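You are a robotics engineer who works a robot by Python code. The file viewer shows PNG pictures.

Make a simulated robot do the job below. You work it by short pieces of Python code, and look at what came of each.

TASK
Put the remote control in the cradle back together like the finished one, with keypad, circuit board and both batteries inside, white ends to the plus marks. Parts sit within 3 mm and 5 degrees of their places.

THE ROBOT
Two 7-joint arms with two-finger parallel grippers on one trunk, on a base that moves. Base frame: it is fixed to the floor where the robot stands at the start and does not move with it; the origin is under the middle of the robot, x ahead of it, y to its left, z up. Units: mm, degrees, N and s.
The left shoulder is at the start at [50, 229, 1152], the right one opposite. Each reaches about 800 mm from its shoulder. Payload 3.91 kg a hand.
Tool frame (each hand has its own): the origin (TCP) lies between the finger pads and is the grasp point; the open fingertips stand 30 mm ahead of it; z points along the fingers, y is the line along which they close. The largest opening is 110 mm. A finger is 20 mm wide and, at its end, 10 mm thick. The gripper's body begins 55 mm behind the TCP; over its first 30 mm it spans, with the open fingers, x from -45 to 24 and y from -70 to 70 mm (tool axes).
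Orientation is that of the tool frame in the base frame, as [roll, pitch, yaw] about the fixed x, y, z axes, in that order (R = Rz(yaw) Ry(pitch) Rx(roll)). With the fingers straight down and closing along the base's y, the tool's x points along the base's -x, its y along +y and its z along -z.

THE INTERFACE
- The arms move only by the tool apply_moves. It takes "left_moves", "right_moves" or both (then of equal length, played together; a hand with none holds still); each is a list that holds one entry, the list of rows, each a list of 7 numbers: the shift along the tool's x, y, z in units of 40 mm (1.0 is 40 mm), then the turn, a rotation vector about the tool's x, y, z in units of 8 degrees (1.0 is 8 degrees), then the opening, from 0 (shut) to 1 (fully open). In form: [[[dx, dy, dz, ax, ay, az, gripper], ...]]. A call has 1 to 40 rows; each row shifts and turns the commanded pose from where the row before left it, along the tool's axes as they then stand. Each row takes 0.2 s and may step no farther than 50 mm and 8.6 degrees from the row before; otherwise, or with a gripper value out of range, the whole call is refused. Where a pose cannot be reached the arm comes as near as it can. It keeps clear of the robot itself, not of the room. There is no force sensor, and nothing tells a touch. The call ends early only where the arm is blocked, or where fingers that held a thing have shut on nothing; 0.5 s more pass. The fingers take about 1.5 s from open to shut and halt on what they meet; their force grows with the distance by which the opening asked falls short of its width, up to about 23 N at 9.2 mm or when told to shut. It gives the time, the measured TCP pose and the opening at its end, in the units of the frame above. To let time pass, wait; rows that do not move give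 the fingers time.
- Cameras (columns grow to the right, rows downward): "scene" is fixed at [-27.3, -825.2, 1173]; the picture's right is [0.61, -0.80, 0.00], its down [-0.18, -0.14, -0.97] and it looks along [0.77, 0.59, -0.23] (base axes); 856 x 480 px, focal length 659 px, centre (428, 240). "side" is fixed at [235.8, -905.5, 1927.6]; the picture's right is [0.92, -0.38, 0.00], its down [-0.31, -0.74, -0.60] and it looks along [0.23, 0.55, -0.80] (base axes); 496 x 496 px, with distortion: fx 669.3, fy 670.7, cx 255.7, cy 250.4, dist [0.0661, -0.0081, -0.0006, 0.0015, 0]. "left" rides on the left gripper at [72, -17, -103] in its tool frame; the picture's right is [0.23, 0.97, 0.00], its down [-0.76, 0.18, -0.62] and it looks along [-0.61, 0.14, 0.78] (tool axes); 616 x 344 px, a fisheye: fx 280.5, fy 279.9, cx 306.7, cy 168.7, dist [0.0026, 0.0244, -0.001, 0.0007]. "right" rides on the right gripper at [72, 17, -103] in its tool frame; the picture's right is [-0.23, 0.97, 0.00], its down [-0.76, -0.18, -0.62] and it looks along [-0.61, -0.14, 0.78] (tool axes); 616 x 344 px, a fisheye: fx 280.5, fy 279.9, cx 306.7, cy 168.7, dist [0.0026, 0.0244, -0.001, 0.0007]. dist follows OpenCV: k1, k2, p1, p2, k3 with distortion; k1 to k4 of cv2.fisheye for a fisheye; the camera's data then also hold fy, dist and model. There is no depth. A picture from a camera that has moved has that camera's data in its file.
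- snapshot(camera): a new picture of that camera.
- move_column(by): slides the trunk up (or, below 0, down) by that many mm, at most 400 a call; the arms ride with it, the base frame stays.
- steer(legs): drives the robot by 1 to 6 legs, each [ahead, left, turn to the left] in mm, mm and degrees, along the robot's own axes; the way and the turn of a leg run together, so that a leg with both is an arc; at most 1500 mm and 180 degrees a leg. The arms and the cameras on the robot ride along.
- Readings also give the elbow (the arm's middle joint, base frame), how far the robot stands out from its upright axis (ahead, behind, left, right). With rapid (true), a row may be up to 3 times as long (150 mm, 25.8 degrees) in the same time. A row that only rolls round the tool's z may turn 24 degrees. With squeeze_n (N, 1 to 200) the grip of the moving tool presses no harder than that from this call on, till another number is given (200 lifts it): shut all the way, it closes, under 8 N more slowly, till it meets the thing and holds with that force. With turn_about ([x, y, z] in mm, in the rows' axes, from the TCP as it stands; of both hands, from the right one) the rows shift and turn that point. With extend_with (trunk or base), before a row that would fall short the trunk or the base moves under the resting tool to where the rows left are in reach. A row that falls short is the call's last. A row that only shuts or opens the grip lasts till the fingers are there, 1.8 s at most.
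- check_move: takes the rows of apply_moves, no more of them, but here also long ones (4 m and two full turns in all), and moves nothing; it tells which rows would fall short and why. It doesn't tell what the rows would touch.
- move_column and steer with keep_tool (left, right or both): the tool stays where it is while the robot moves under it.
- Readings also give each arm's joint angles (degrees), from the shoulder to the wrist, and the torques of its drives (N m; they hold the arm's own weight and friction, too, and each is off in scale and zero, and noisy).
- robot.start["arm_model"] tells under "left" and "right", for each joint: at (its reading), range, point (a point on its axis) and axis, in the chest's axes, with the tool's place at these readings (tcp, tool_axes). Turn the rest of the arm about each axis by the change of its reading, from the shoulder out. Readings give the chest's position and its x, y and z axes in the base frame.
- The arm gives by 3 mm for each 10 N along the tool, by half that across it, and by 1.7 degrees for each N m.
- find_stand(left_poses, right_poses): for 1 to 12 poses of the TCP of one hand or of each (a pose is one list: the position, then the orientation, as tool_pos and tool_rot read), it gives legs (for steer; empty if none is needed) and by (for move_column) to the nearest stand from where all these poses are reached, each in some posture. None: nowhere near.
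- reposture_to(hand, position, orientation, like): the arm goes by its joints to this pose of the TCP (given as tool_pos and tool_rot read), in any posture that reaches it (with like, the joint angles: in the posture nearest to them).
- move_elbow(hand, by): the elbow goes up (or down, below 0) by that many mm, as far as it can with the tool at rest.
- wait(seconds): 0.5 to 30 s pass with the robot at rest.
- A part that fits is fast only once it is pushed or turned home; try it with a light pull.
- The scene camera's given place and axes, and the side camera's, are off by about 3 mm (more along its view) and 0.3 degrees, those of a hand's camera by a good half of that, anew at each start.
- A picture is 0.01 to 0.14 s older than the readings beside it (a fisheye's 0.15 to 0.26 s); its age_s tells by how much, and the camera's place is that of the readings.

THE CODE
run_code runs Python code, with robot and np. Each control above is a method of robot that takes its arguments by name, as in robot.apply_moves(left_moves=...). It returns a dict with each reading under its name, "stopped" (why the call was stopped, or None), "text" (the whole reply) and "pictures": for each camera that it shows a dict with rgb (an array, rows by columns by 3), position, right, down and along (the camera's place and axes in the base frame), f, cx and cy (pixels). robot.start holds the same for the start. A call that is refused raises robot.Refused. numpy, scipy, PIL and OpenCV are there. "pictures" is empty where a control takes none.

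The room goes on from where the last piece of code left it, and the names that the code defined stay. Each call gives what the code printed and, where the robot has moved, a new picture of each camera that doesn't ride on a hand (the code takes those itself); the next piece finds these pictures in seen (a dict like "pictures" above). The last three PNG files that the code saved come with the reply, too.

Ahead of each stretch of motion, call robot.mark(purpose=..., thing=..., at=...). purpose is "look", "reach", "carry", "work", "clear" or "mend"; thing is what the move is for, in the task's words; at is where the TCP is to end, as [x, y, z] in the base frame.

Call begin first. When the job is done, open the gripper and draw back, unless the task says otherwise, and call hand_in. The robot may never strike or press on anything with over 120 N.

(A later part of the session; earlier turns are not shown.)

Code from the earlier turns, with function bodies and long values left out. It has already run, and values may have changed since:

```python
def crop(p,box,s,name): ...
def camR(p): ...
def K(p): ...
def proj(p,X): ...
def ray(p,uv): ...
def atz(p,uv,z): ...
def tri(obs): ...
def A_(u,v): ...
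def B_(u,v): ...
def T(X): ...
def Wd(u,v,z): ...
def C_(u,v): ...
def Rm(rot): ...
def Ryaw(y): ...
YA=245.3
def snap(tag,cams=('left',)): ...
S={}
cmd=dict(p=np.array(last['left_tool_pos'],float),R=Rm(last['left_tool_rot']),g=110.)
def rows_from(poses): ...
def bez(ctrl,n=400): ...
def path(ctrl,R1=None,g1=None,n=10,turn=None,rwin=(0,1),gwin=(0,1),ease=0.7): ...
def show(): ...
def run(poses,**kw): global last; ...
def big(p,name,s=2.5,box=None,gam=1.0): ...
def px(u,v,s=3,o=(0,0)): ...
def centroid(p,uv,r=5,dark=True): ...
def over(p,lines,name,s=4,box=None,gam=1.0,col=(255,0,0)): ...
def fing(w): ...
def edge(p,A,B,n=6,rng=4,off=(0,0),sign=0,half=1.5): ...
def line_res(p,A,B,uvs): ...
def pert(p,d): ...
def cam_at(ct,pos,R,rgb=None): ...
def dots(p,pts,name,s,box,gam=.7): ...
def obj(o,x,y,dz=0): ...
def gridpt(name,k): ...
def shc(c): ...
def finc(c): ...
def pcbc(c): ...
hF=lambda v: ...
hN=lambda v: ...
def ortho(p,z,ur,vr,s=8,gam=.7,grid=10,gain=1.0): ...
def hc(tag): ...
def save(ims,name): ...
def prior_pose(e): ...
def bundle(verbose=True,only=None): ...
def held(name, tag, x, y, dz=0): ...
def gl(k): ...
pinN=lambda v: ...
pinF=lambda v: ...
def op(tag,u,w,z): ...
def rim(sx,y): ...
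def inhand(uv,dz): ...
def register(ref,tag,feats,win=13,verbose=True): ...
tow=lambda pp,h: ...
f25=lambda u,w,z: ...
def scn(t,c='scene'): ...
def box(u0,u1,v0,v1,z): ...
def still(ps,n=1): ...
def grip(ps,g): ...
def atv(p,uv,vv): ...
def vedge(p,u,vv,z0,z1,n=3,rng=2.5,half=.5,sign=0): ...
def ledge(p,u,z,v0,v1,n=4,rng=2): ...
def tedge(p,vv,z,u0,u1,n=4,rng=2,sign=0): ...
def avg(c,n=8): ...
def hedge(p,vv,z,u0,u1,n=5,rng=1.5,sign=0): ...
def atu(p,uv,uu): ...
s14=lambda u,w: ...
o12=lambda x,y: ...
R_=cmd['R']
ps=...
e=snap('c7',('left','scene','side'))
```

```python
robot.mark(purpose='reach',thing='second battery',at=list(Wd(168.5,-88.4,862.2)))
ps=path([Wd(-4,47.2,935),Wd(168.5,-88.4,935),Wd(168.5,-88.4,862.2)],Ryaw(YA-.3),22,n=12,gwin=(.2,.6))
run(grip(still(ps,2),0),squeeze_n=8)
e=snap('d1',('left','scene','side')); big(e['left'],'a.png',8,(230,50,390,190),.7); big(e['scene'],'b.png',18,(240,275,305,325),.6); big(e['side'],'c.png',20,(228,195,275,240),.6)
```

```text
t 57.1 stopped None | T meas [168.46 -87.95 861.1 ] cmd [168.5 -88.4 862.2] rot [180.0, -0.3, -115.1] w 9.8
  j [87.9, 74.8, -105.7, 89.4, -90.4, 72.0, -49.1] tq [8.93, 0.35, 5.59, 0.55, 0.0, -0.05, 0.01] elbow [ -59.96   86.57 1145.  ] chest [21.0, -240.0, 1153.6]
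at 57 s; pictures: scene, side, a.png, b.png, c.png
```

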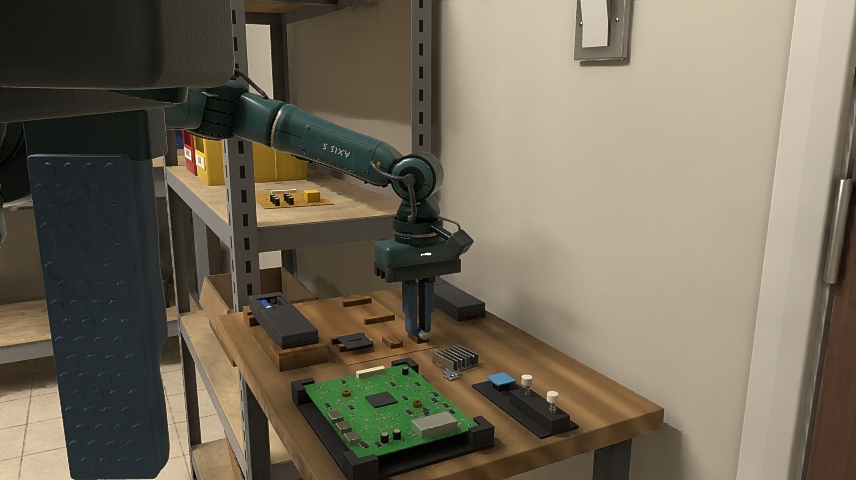

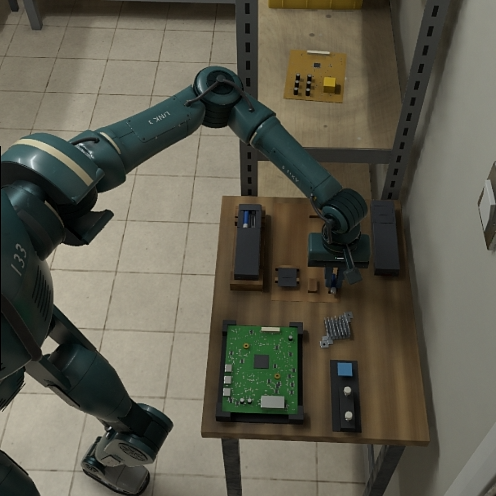

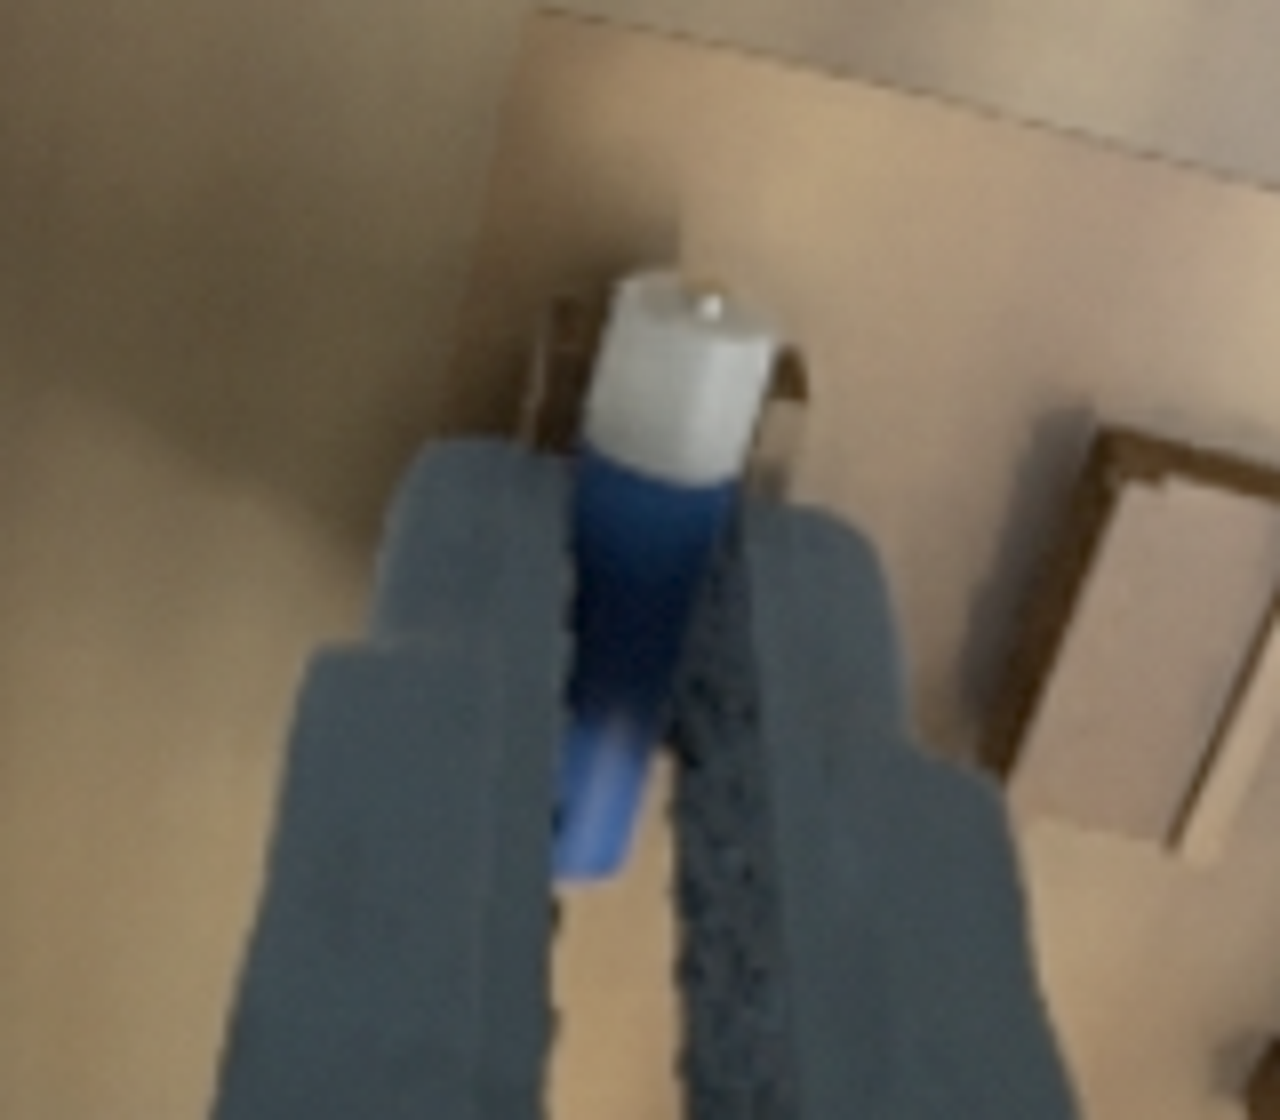

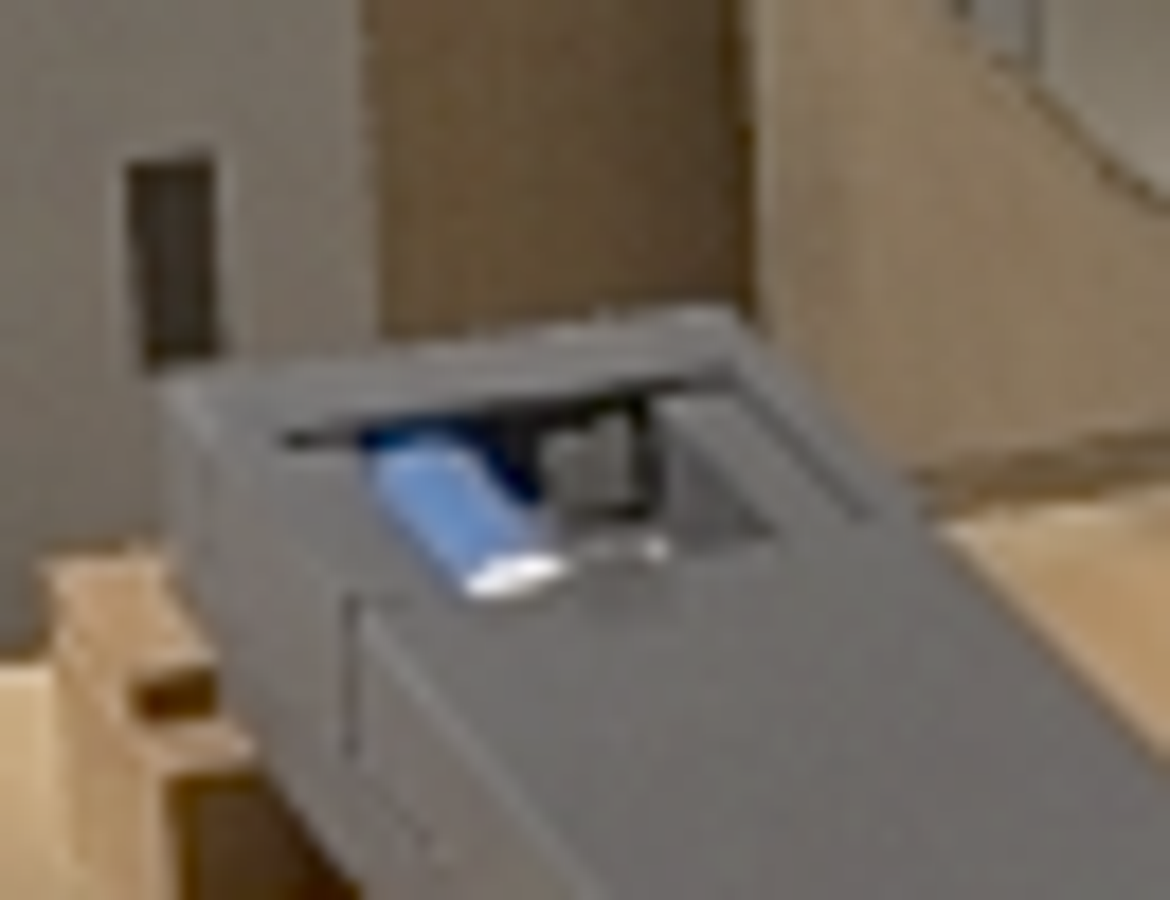

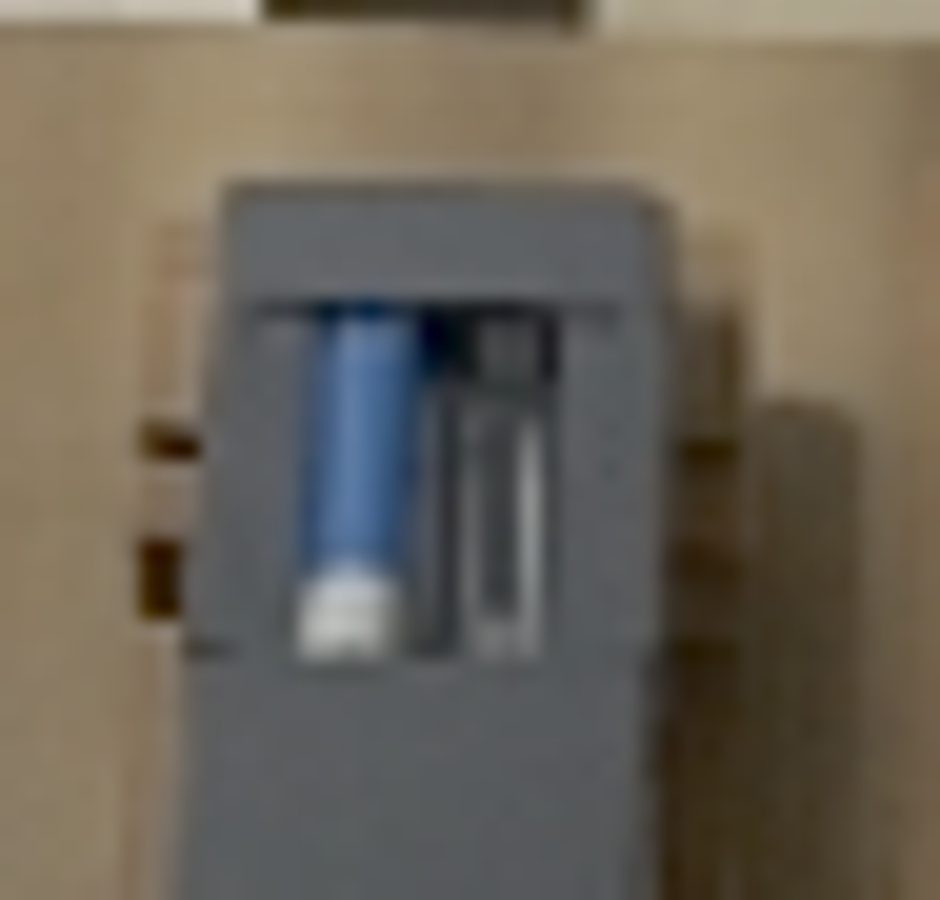

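```python
robot.mark(purpose='carry',thing='second battery',at=list(Wd(5.4,48.5,893.2)))
ps=path([Wd(168.5,-88.4,930),Wd(5.4,48.5,950),Wd(5.4,48.5,897.5)],Ryaw(YA-.3),0,n=13)
run(still(ps,2))
e=snap('d2',('left','scene','side'))
save([ortho(hc('d2'),862.4,(-35,30),(10,90),12,.5,5),ortho(hc('d2'),prior_pose(e)[0][2]-28.8,(-35,30),(10,90),12,.5,5)],'c.png'); print(T(prior_pose(e)[0]))
```

```text
t 60.3 stopped None | T meas [  4.75  48.3  896.7 ] cmd [  5.4  48.5 897.5] rot [179.9, 0.0, -114.9] w 9.4
  j [92.7, 116.6, -104.4, 119.2, -97.0, 80.2, -60.4] tq [0.51, -0.81, 5.05, 0.55, -0.02, -0.13, -0.04] elbow [-259.15  179.1  1142.6 ] chest [20.9, -239.3, 1151.6]
[  5.    48.23 897.45]
at 60 s; pictures: scene, side, c.png
```

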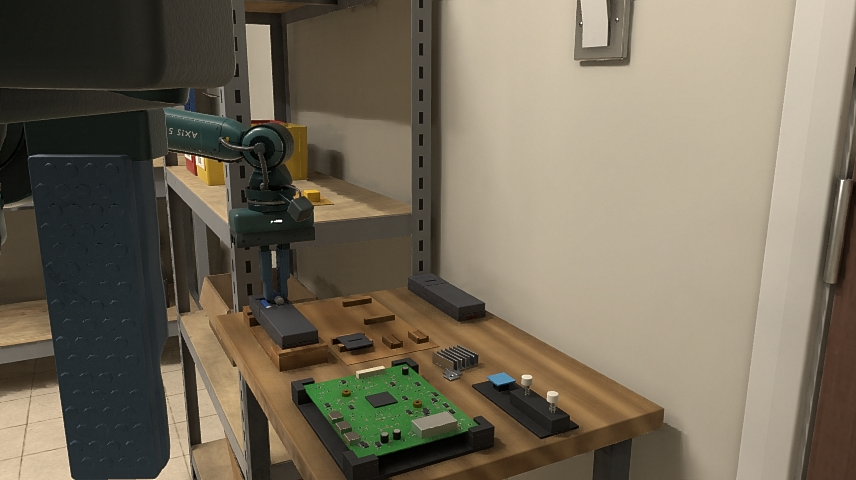

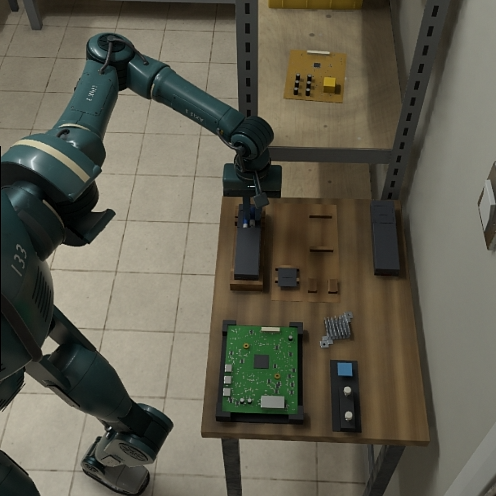

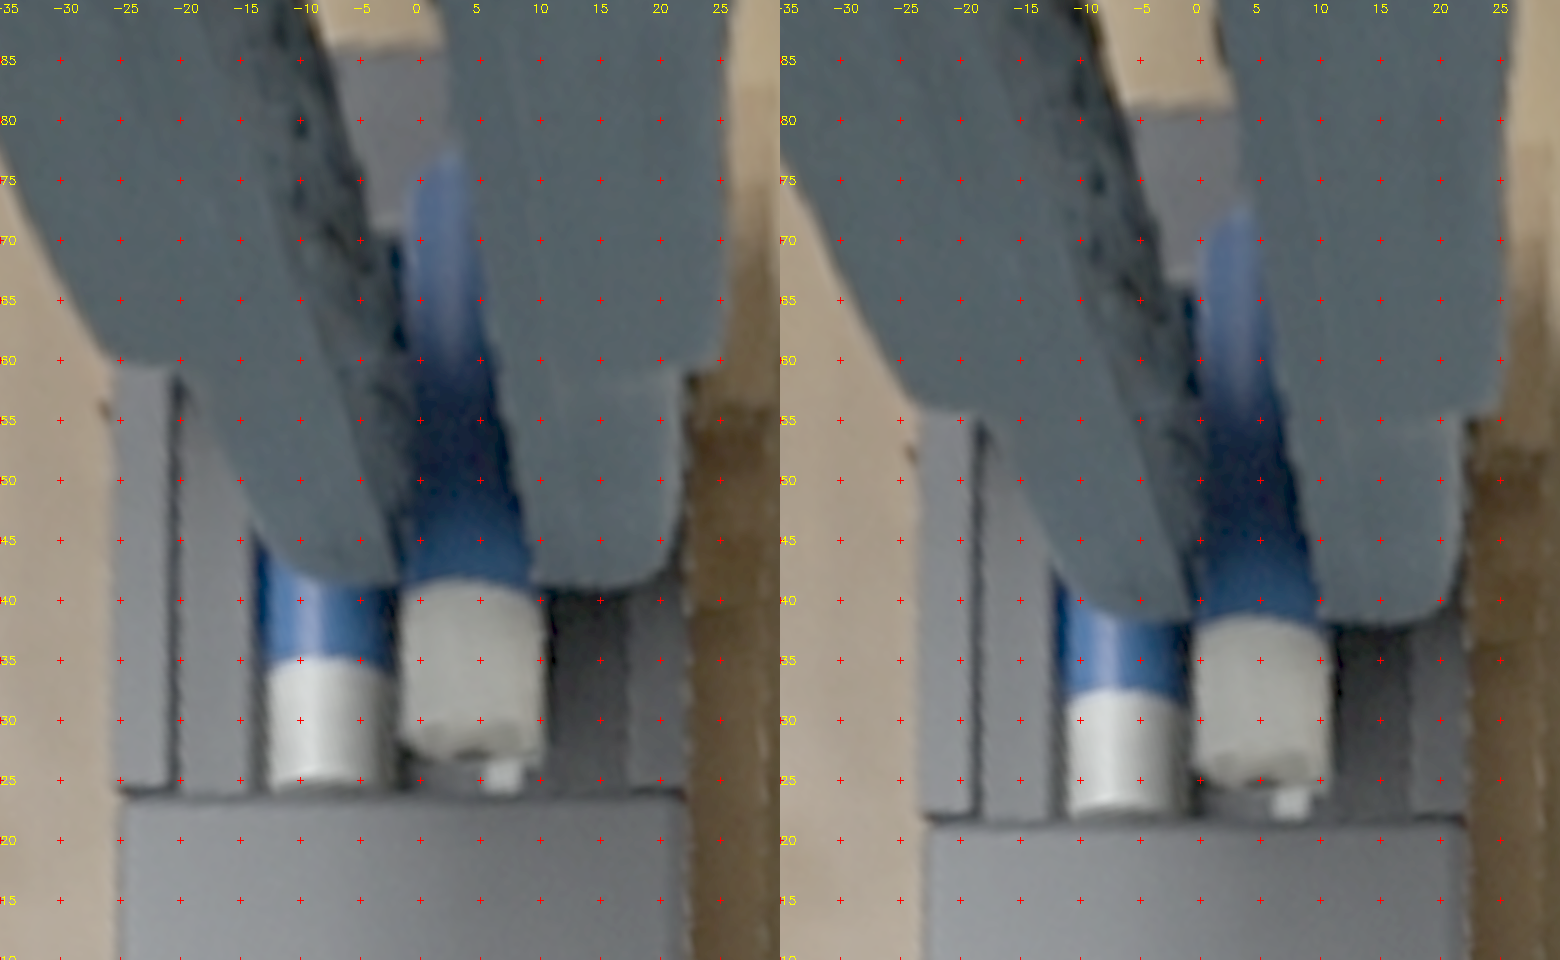

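```python
run(grip(still(path([Wd(5.3,48.4,893.1)],None,0,n=3)),18))
e=snap('d3',('left','scene','side')); big(e['scene'],'b.png',18,(240,275,305,325),.6)
save([ortho(hc('d3'),862.4,(-35,30),(10,90),12,.5,5)],'c.png'); print(T(prior_pose(e)[0]))
```

```text
t 61.6 stopped None | T meas [  4.26  46.98 893.8 ] cmd [  5.3  48.4 893.1] rot [180.0, 0.0, -115.0] w 18.1
  j [92.4, 116.4, -105.1, 119.0, -97.3, 79.3, -60.4] tq [0.47, -0.82, 4.76, 0.7, -0.06, -0.19, 0.01] elbow [-261.62  177.52 1138.5 ] chest [20.7, -239.3, 1151.6]
[  4.98  47.83 893.49]
at 62 s; pictures: scene, side, b.png, c.png
```

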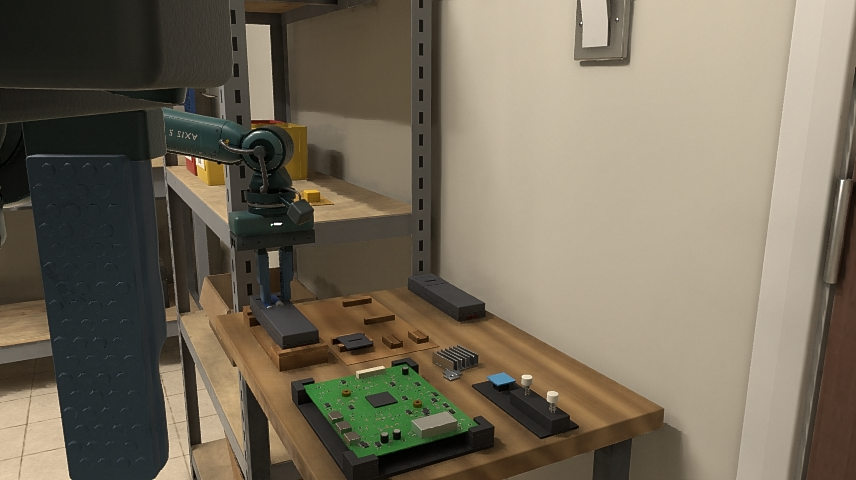

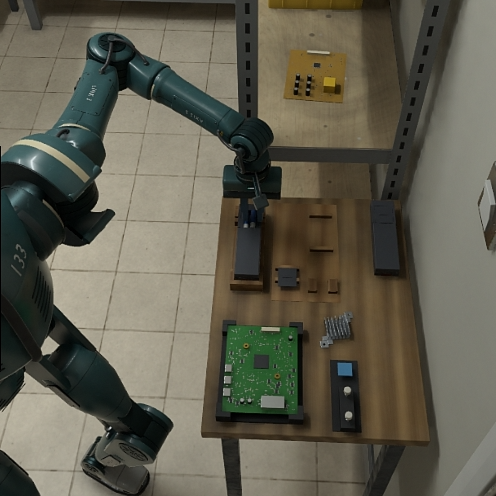

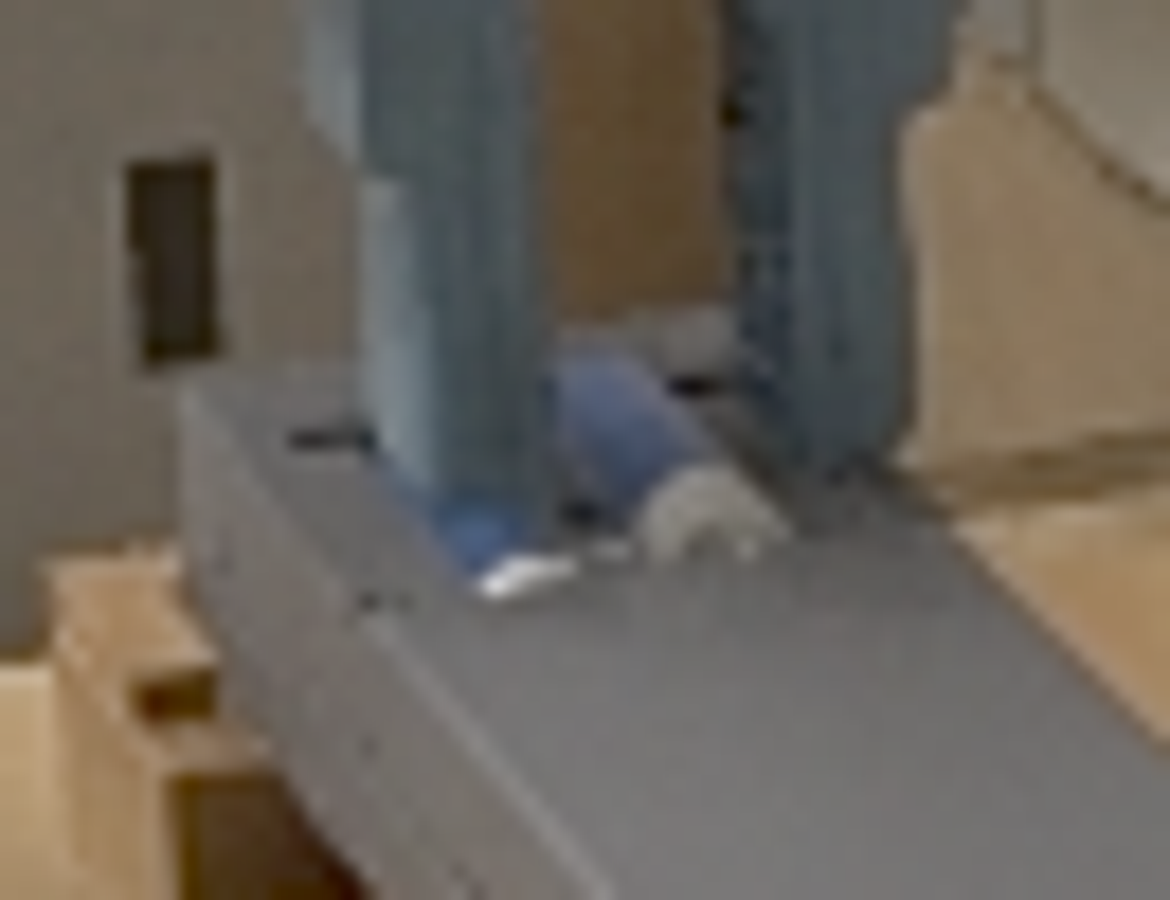

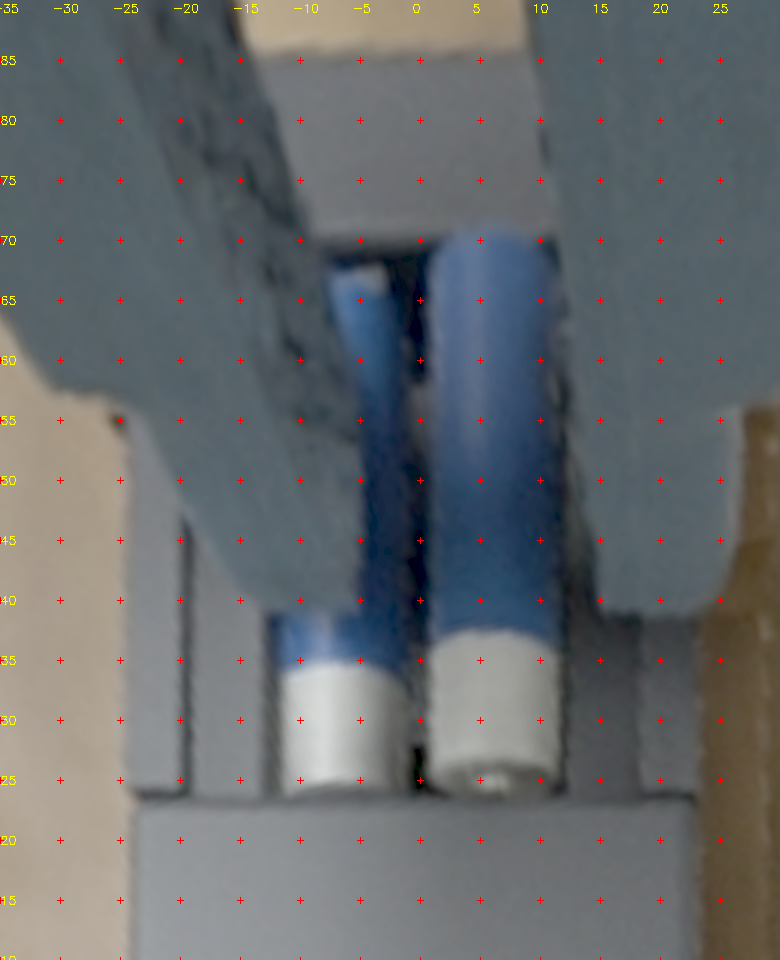

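```python
robot.mark(purpose='work',thing='second battery',at=list(Wd(0.6,47.2,890.5)))
R_=cmd['R']
ps=[(Wd(4.3,48,898),R_,16),(Wd(2,47.5,900),R_,6),(Wd(.8,47.2,899.5),R_,0),(Wd(.8,47.2,898),R_,0)]+[(Wd(.6,47.2,z),R_,0) for z in (895.5,893,890.5,888,886,884.5)]
run(still(ps,2),squeeze_n=20)
e=snap('d4',('left','scene','side')); big(e['scene'],'b.png',18,(240,275,305,325),.6); e['contact']=True
save([ortho(hc('d4'),862.4,(-35,30),(10,90),12,.5,5)],'c.png'); print(T(prior_pose(e)[0]))
save([ortho(hc('d1'),831.3,(50,110),(-105,-40),12,.5,5),ortho(hc('k1'),831.3,(50,110),(-105,-40),12,.5,5)],'a.png')
```

```text
t 64.1 stopped None | T meas [  0.09  46.71 890.7 ] cmd [  0.6  47.2 884.5] rot [-179.8, 0.0, -115.0] w 0.0
  j [93.1, 117.0, -106.2, 119.5, -98.0, 78.9, -60.3] tq [-1.39, -1.33, 1.57, 0.77, 0.1, -0.45, 0.01] elbow [-263.14  173.19 1138.7 ] chest [20.2, -239.9, 1151.2]
[  0.77  47.28 890.52]
at 64 s; pictures: scene, side, b.png, c.png, a.png
```

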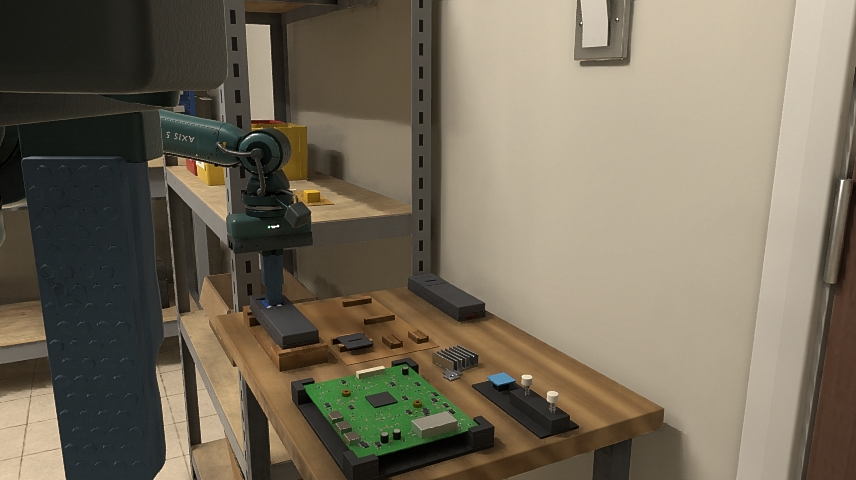

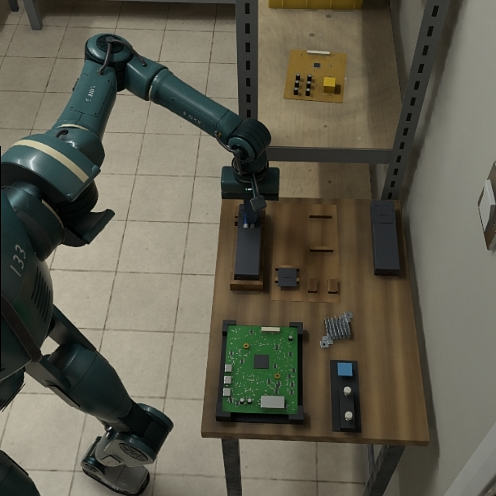

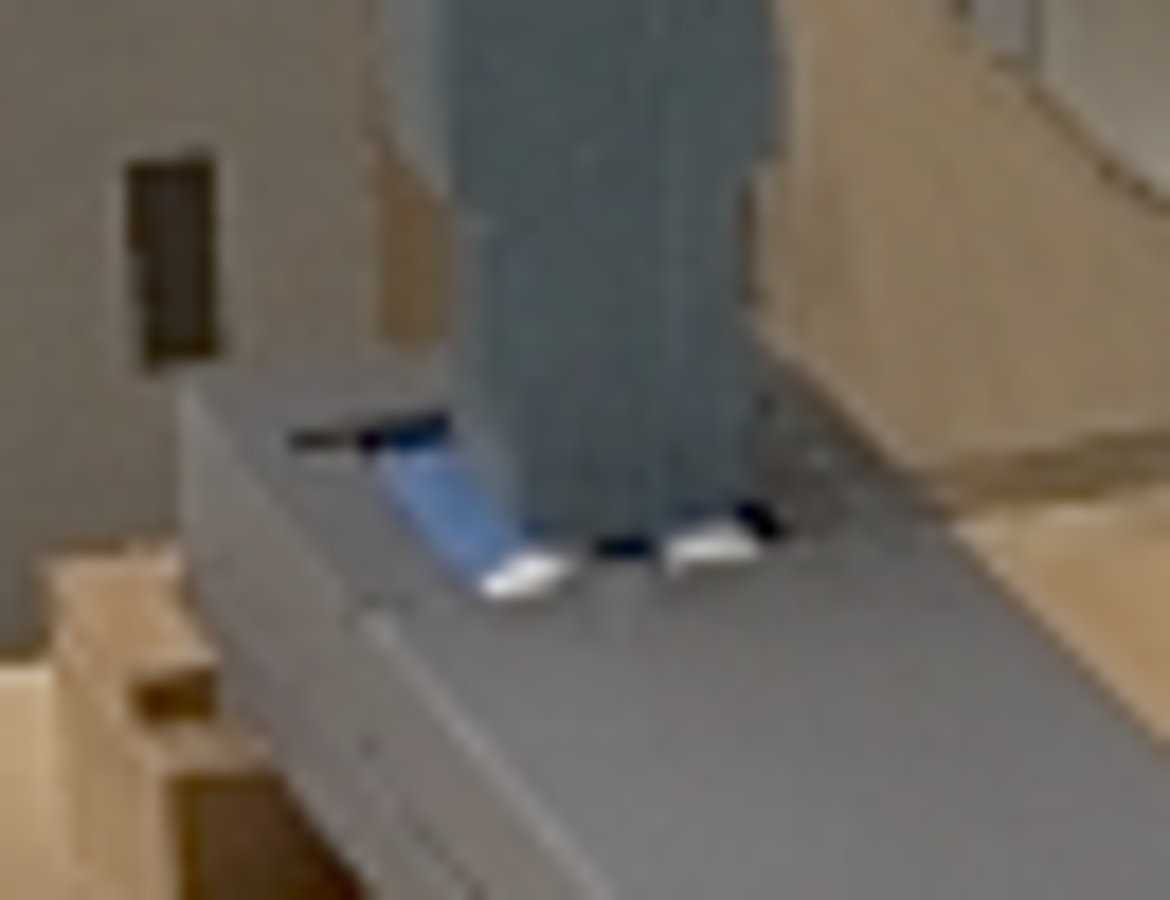

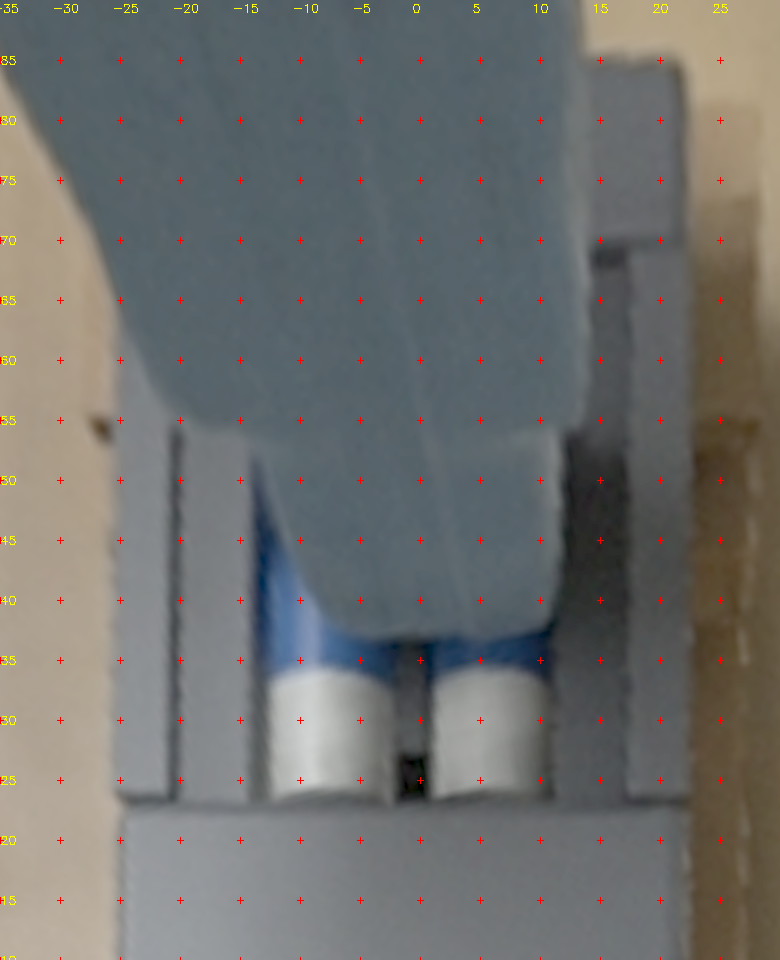

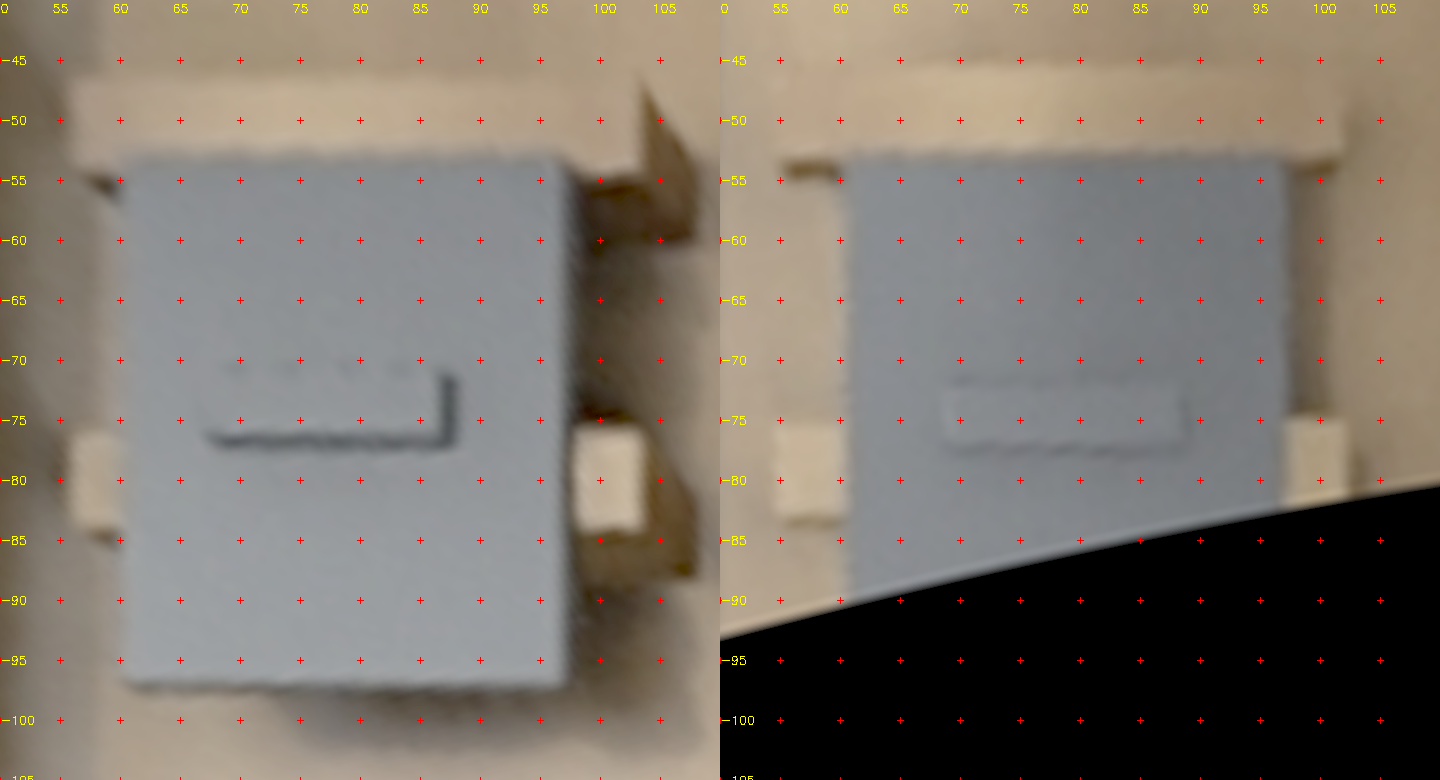

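```python
robot.mark(purpose='reach',thing='battery cover',at=list(Wd(78.3,-64.1,860.3)))
ps=path([Wd(.6,47.2,930),Wd(78.3,-30,930),Wd(78.3,-64.1,915),Wd(78.3,-64.1,860.3)],Ryaw(YA+.1),52,n=11,gwin=(.15,.7))
run(grip(still(ps,2),0),squeeze_n=6)
e=snap('e1',('left','scene','side')); big(e['left'],'a.png',4,(180,20,580,250),.7); big(e['scene'],'b.png',10,(240,280,390,370),.6); big(e['side'],'c.png',20,(228,195,275,240),.6)
```

```text
t 68.2 stopped None | T meas [ 77.82 -62.94 858.3 ] cmd [ 78.3 -64.1 860.3] rot [-179.7, -0.1, -114.7] w 36.4
  j [86.0, 90.2, -105.5, 111.2, -97.5, 71.7, -41.1] tq [5.82, 0.58, 5.39, 0.93, 0.0, -0.06, 0.0] elbow [-127.19  137.97 1144.5 ] chest [20.7, -239.8, 1151.6]
at 68 s; pictures: scene, side, a.png, b.png, c.png
```

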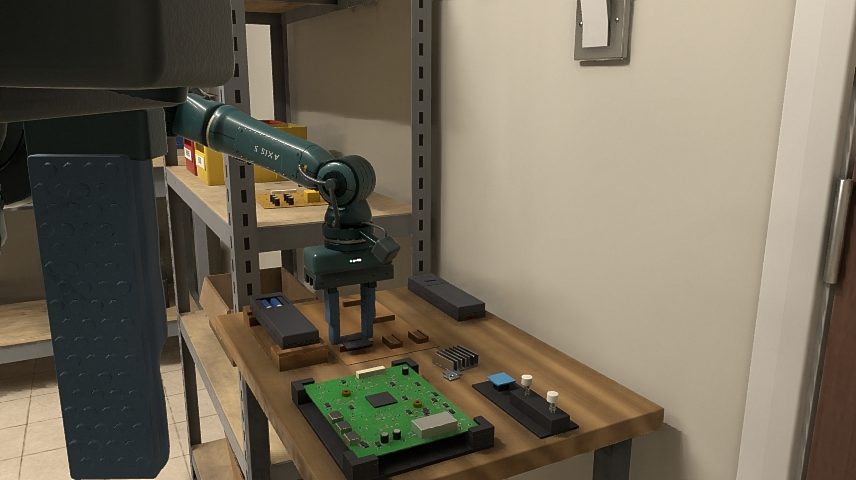

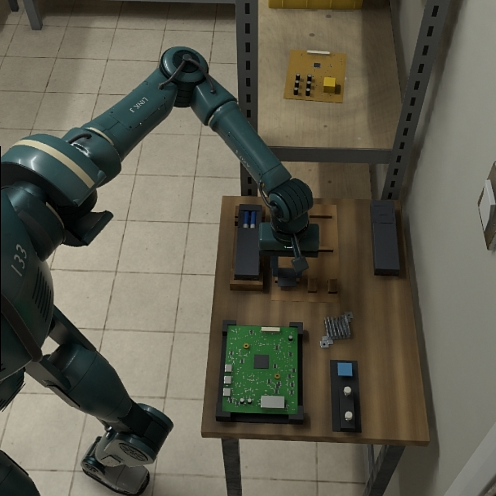

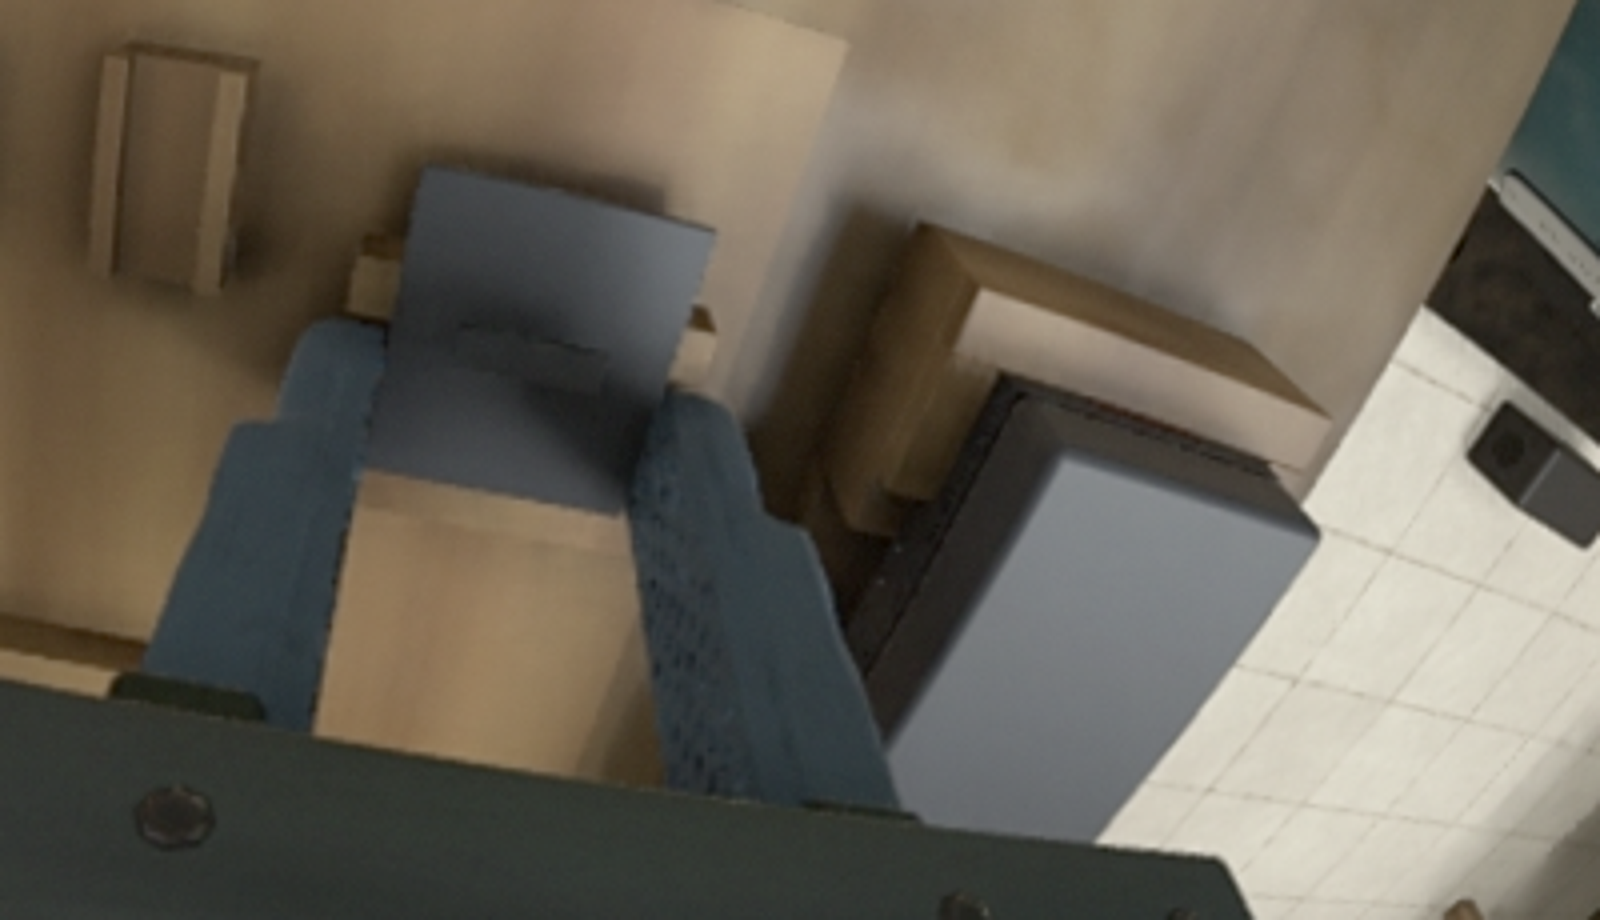

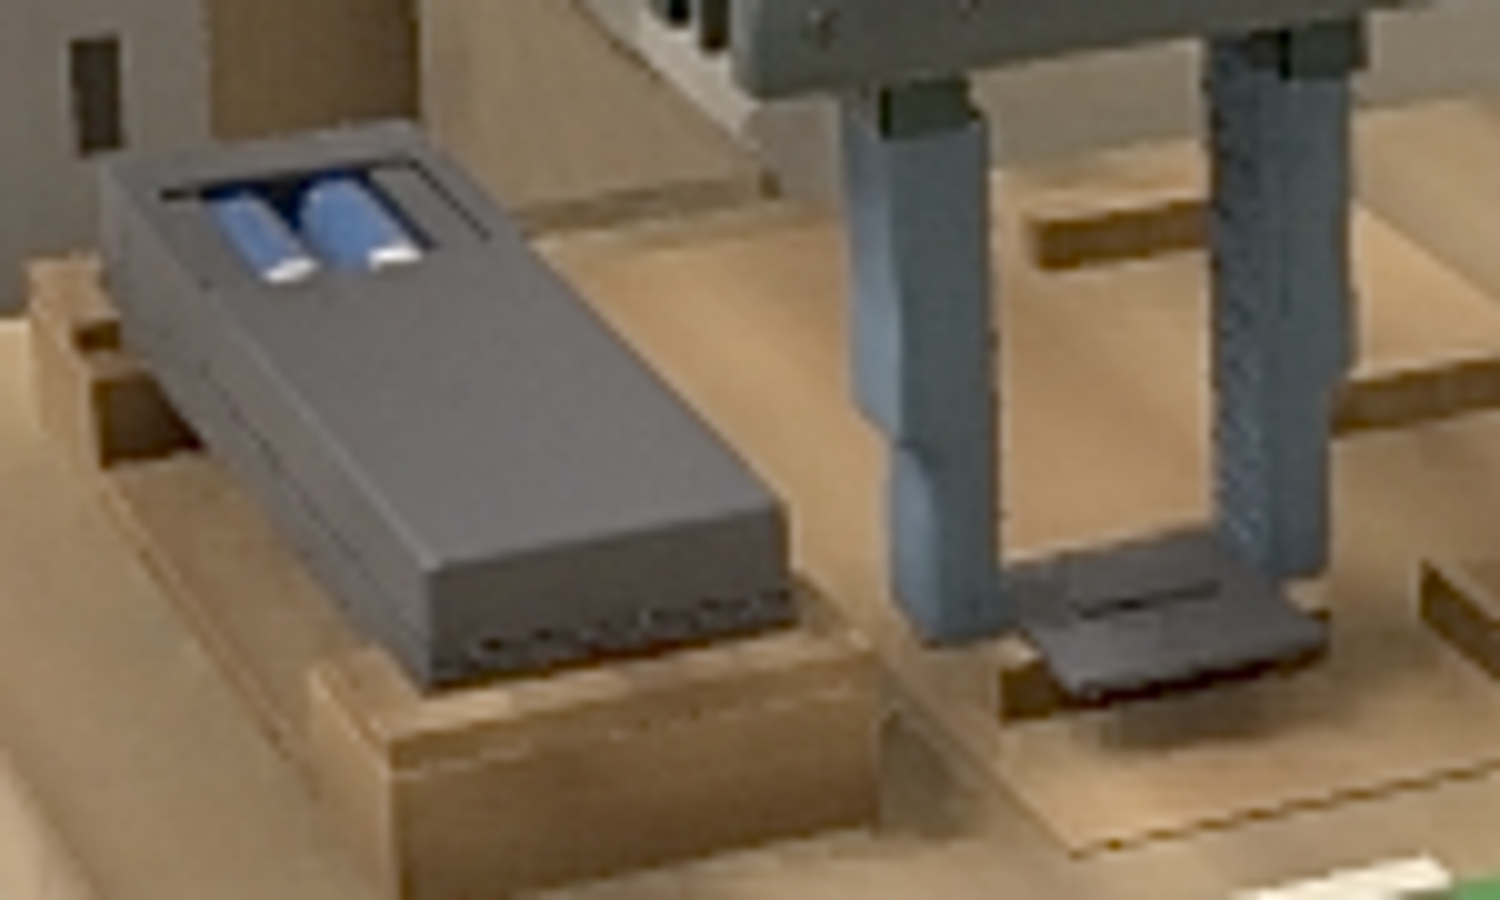

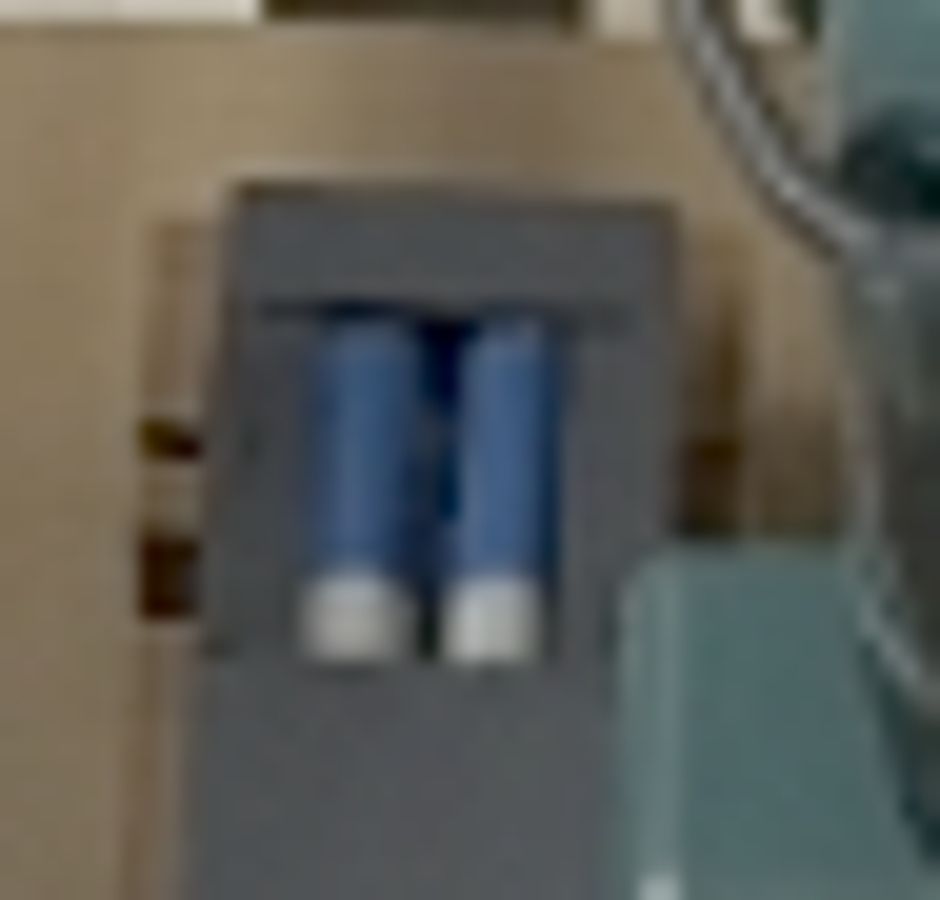

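```python
robot.mark(purpose='carry',thing='battery cover',at=list(Wd(-.5,58.5,893.3)))
ps=path([Wd(78.3,-64.1,935),Wd(-.5,58.5,945),Wd(-.5,58.5,896.5)],Ryaw(YA-.3),0,n=11,rwin=(.3,.8))
run(still(ps,2))
e=snap('e2',('left','scene','side')); big(e['scene'],'b.png',18,(240,275,305,325),.6)
save([ortho(hc('e2'),862.4,(-35,30),(10,90),12,.5,5),ortho(hc('e2'),prior_pose(e)[0][2]-28.4,(-35,30),(10,90),12,.5,5)],'c.png'); print(T(prior_pose(e)[0]),T(prior_pose(S['e1'])[0]))
```

```text
t 70.9 stopped None | T meas [ -0.78  57.21 896.  ] cmd [ -0.5  58.5 896.5] rot [179.9, 0.1, -114.7] w 36.4
  j [95.0, 118.5, -106.2, 118.7, -97.9, 80.9, -62.2] tq [0.36, -1.65, 5.43, 1.04, -0.01, 0.02, 0.04] elbow [-270.89  175.9  1137.6 ] chest [21.3, -240.0, 1155.3]
[ -0.04  58.15 896.34] [ 77.92 -63.74 859.18]
at 71 s; pictures: scene, side, b.png, c.png
```

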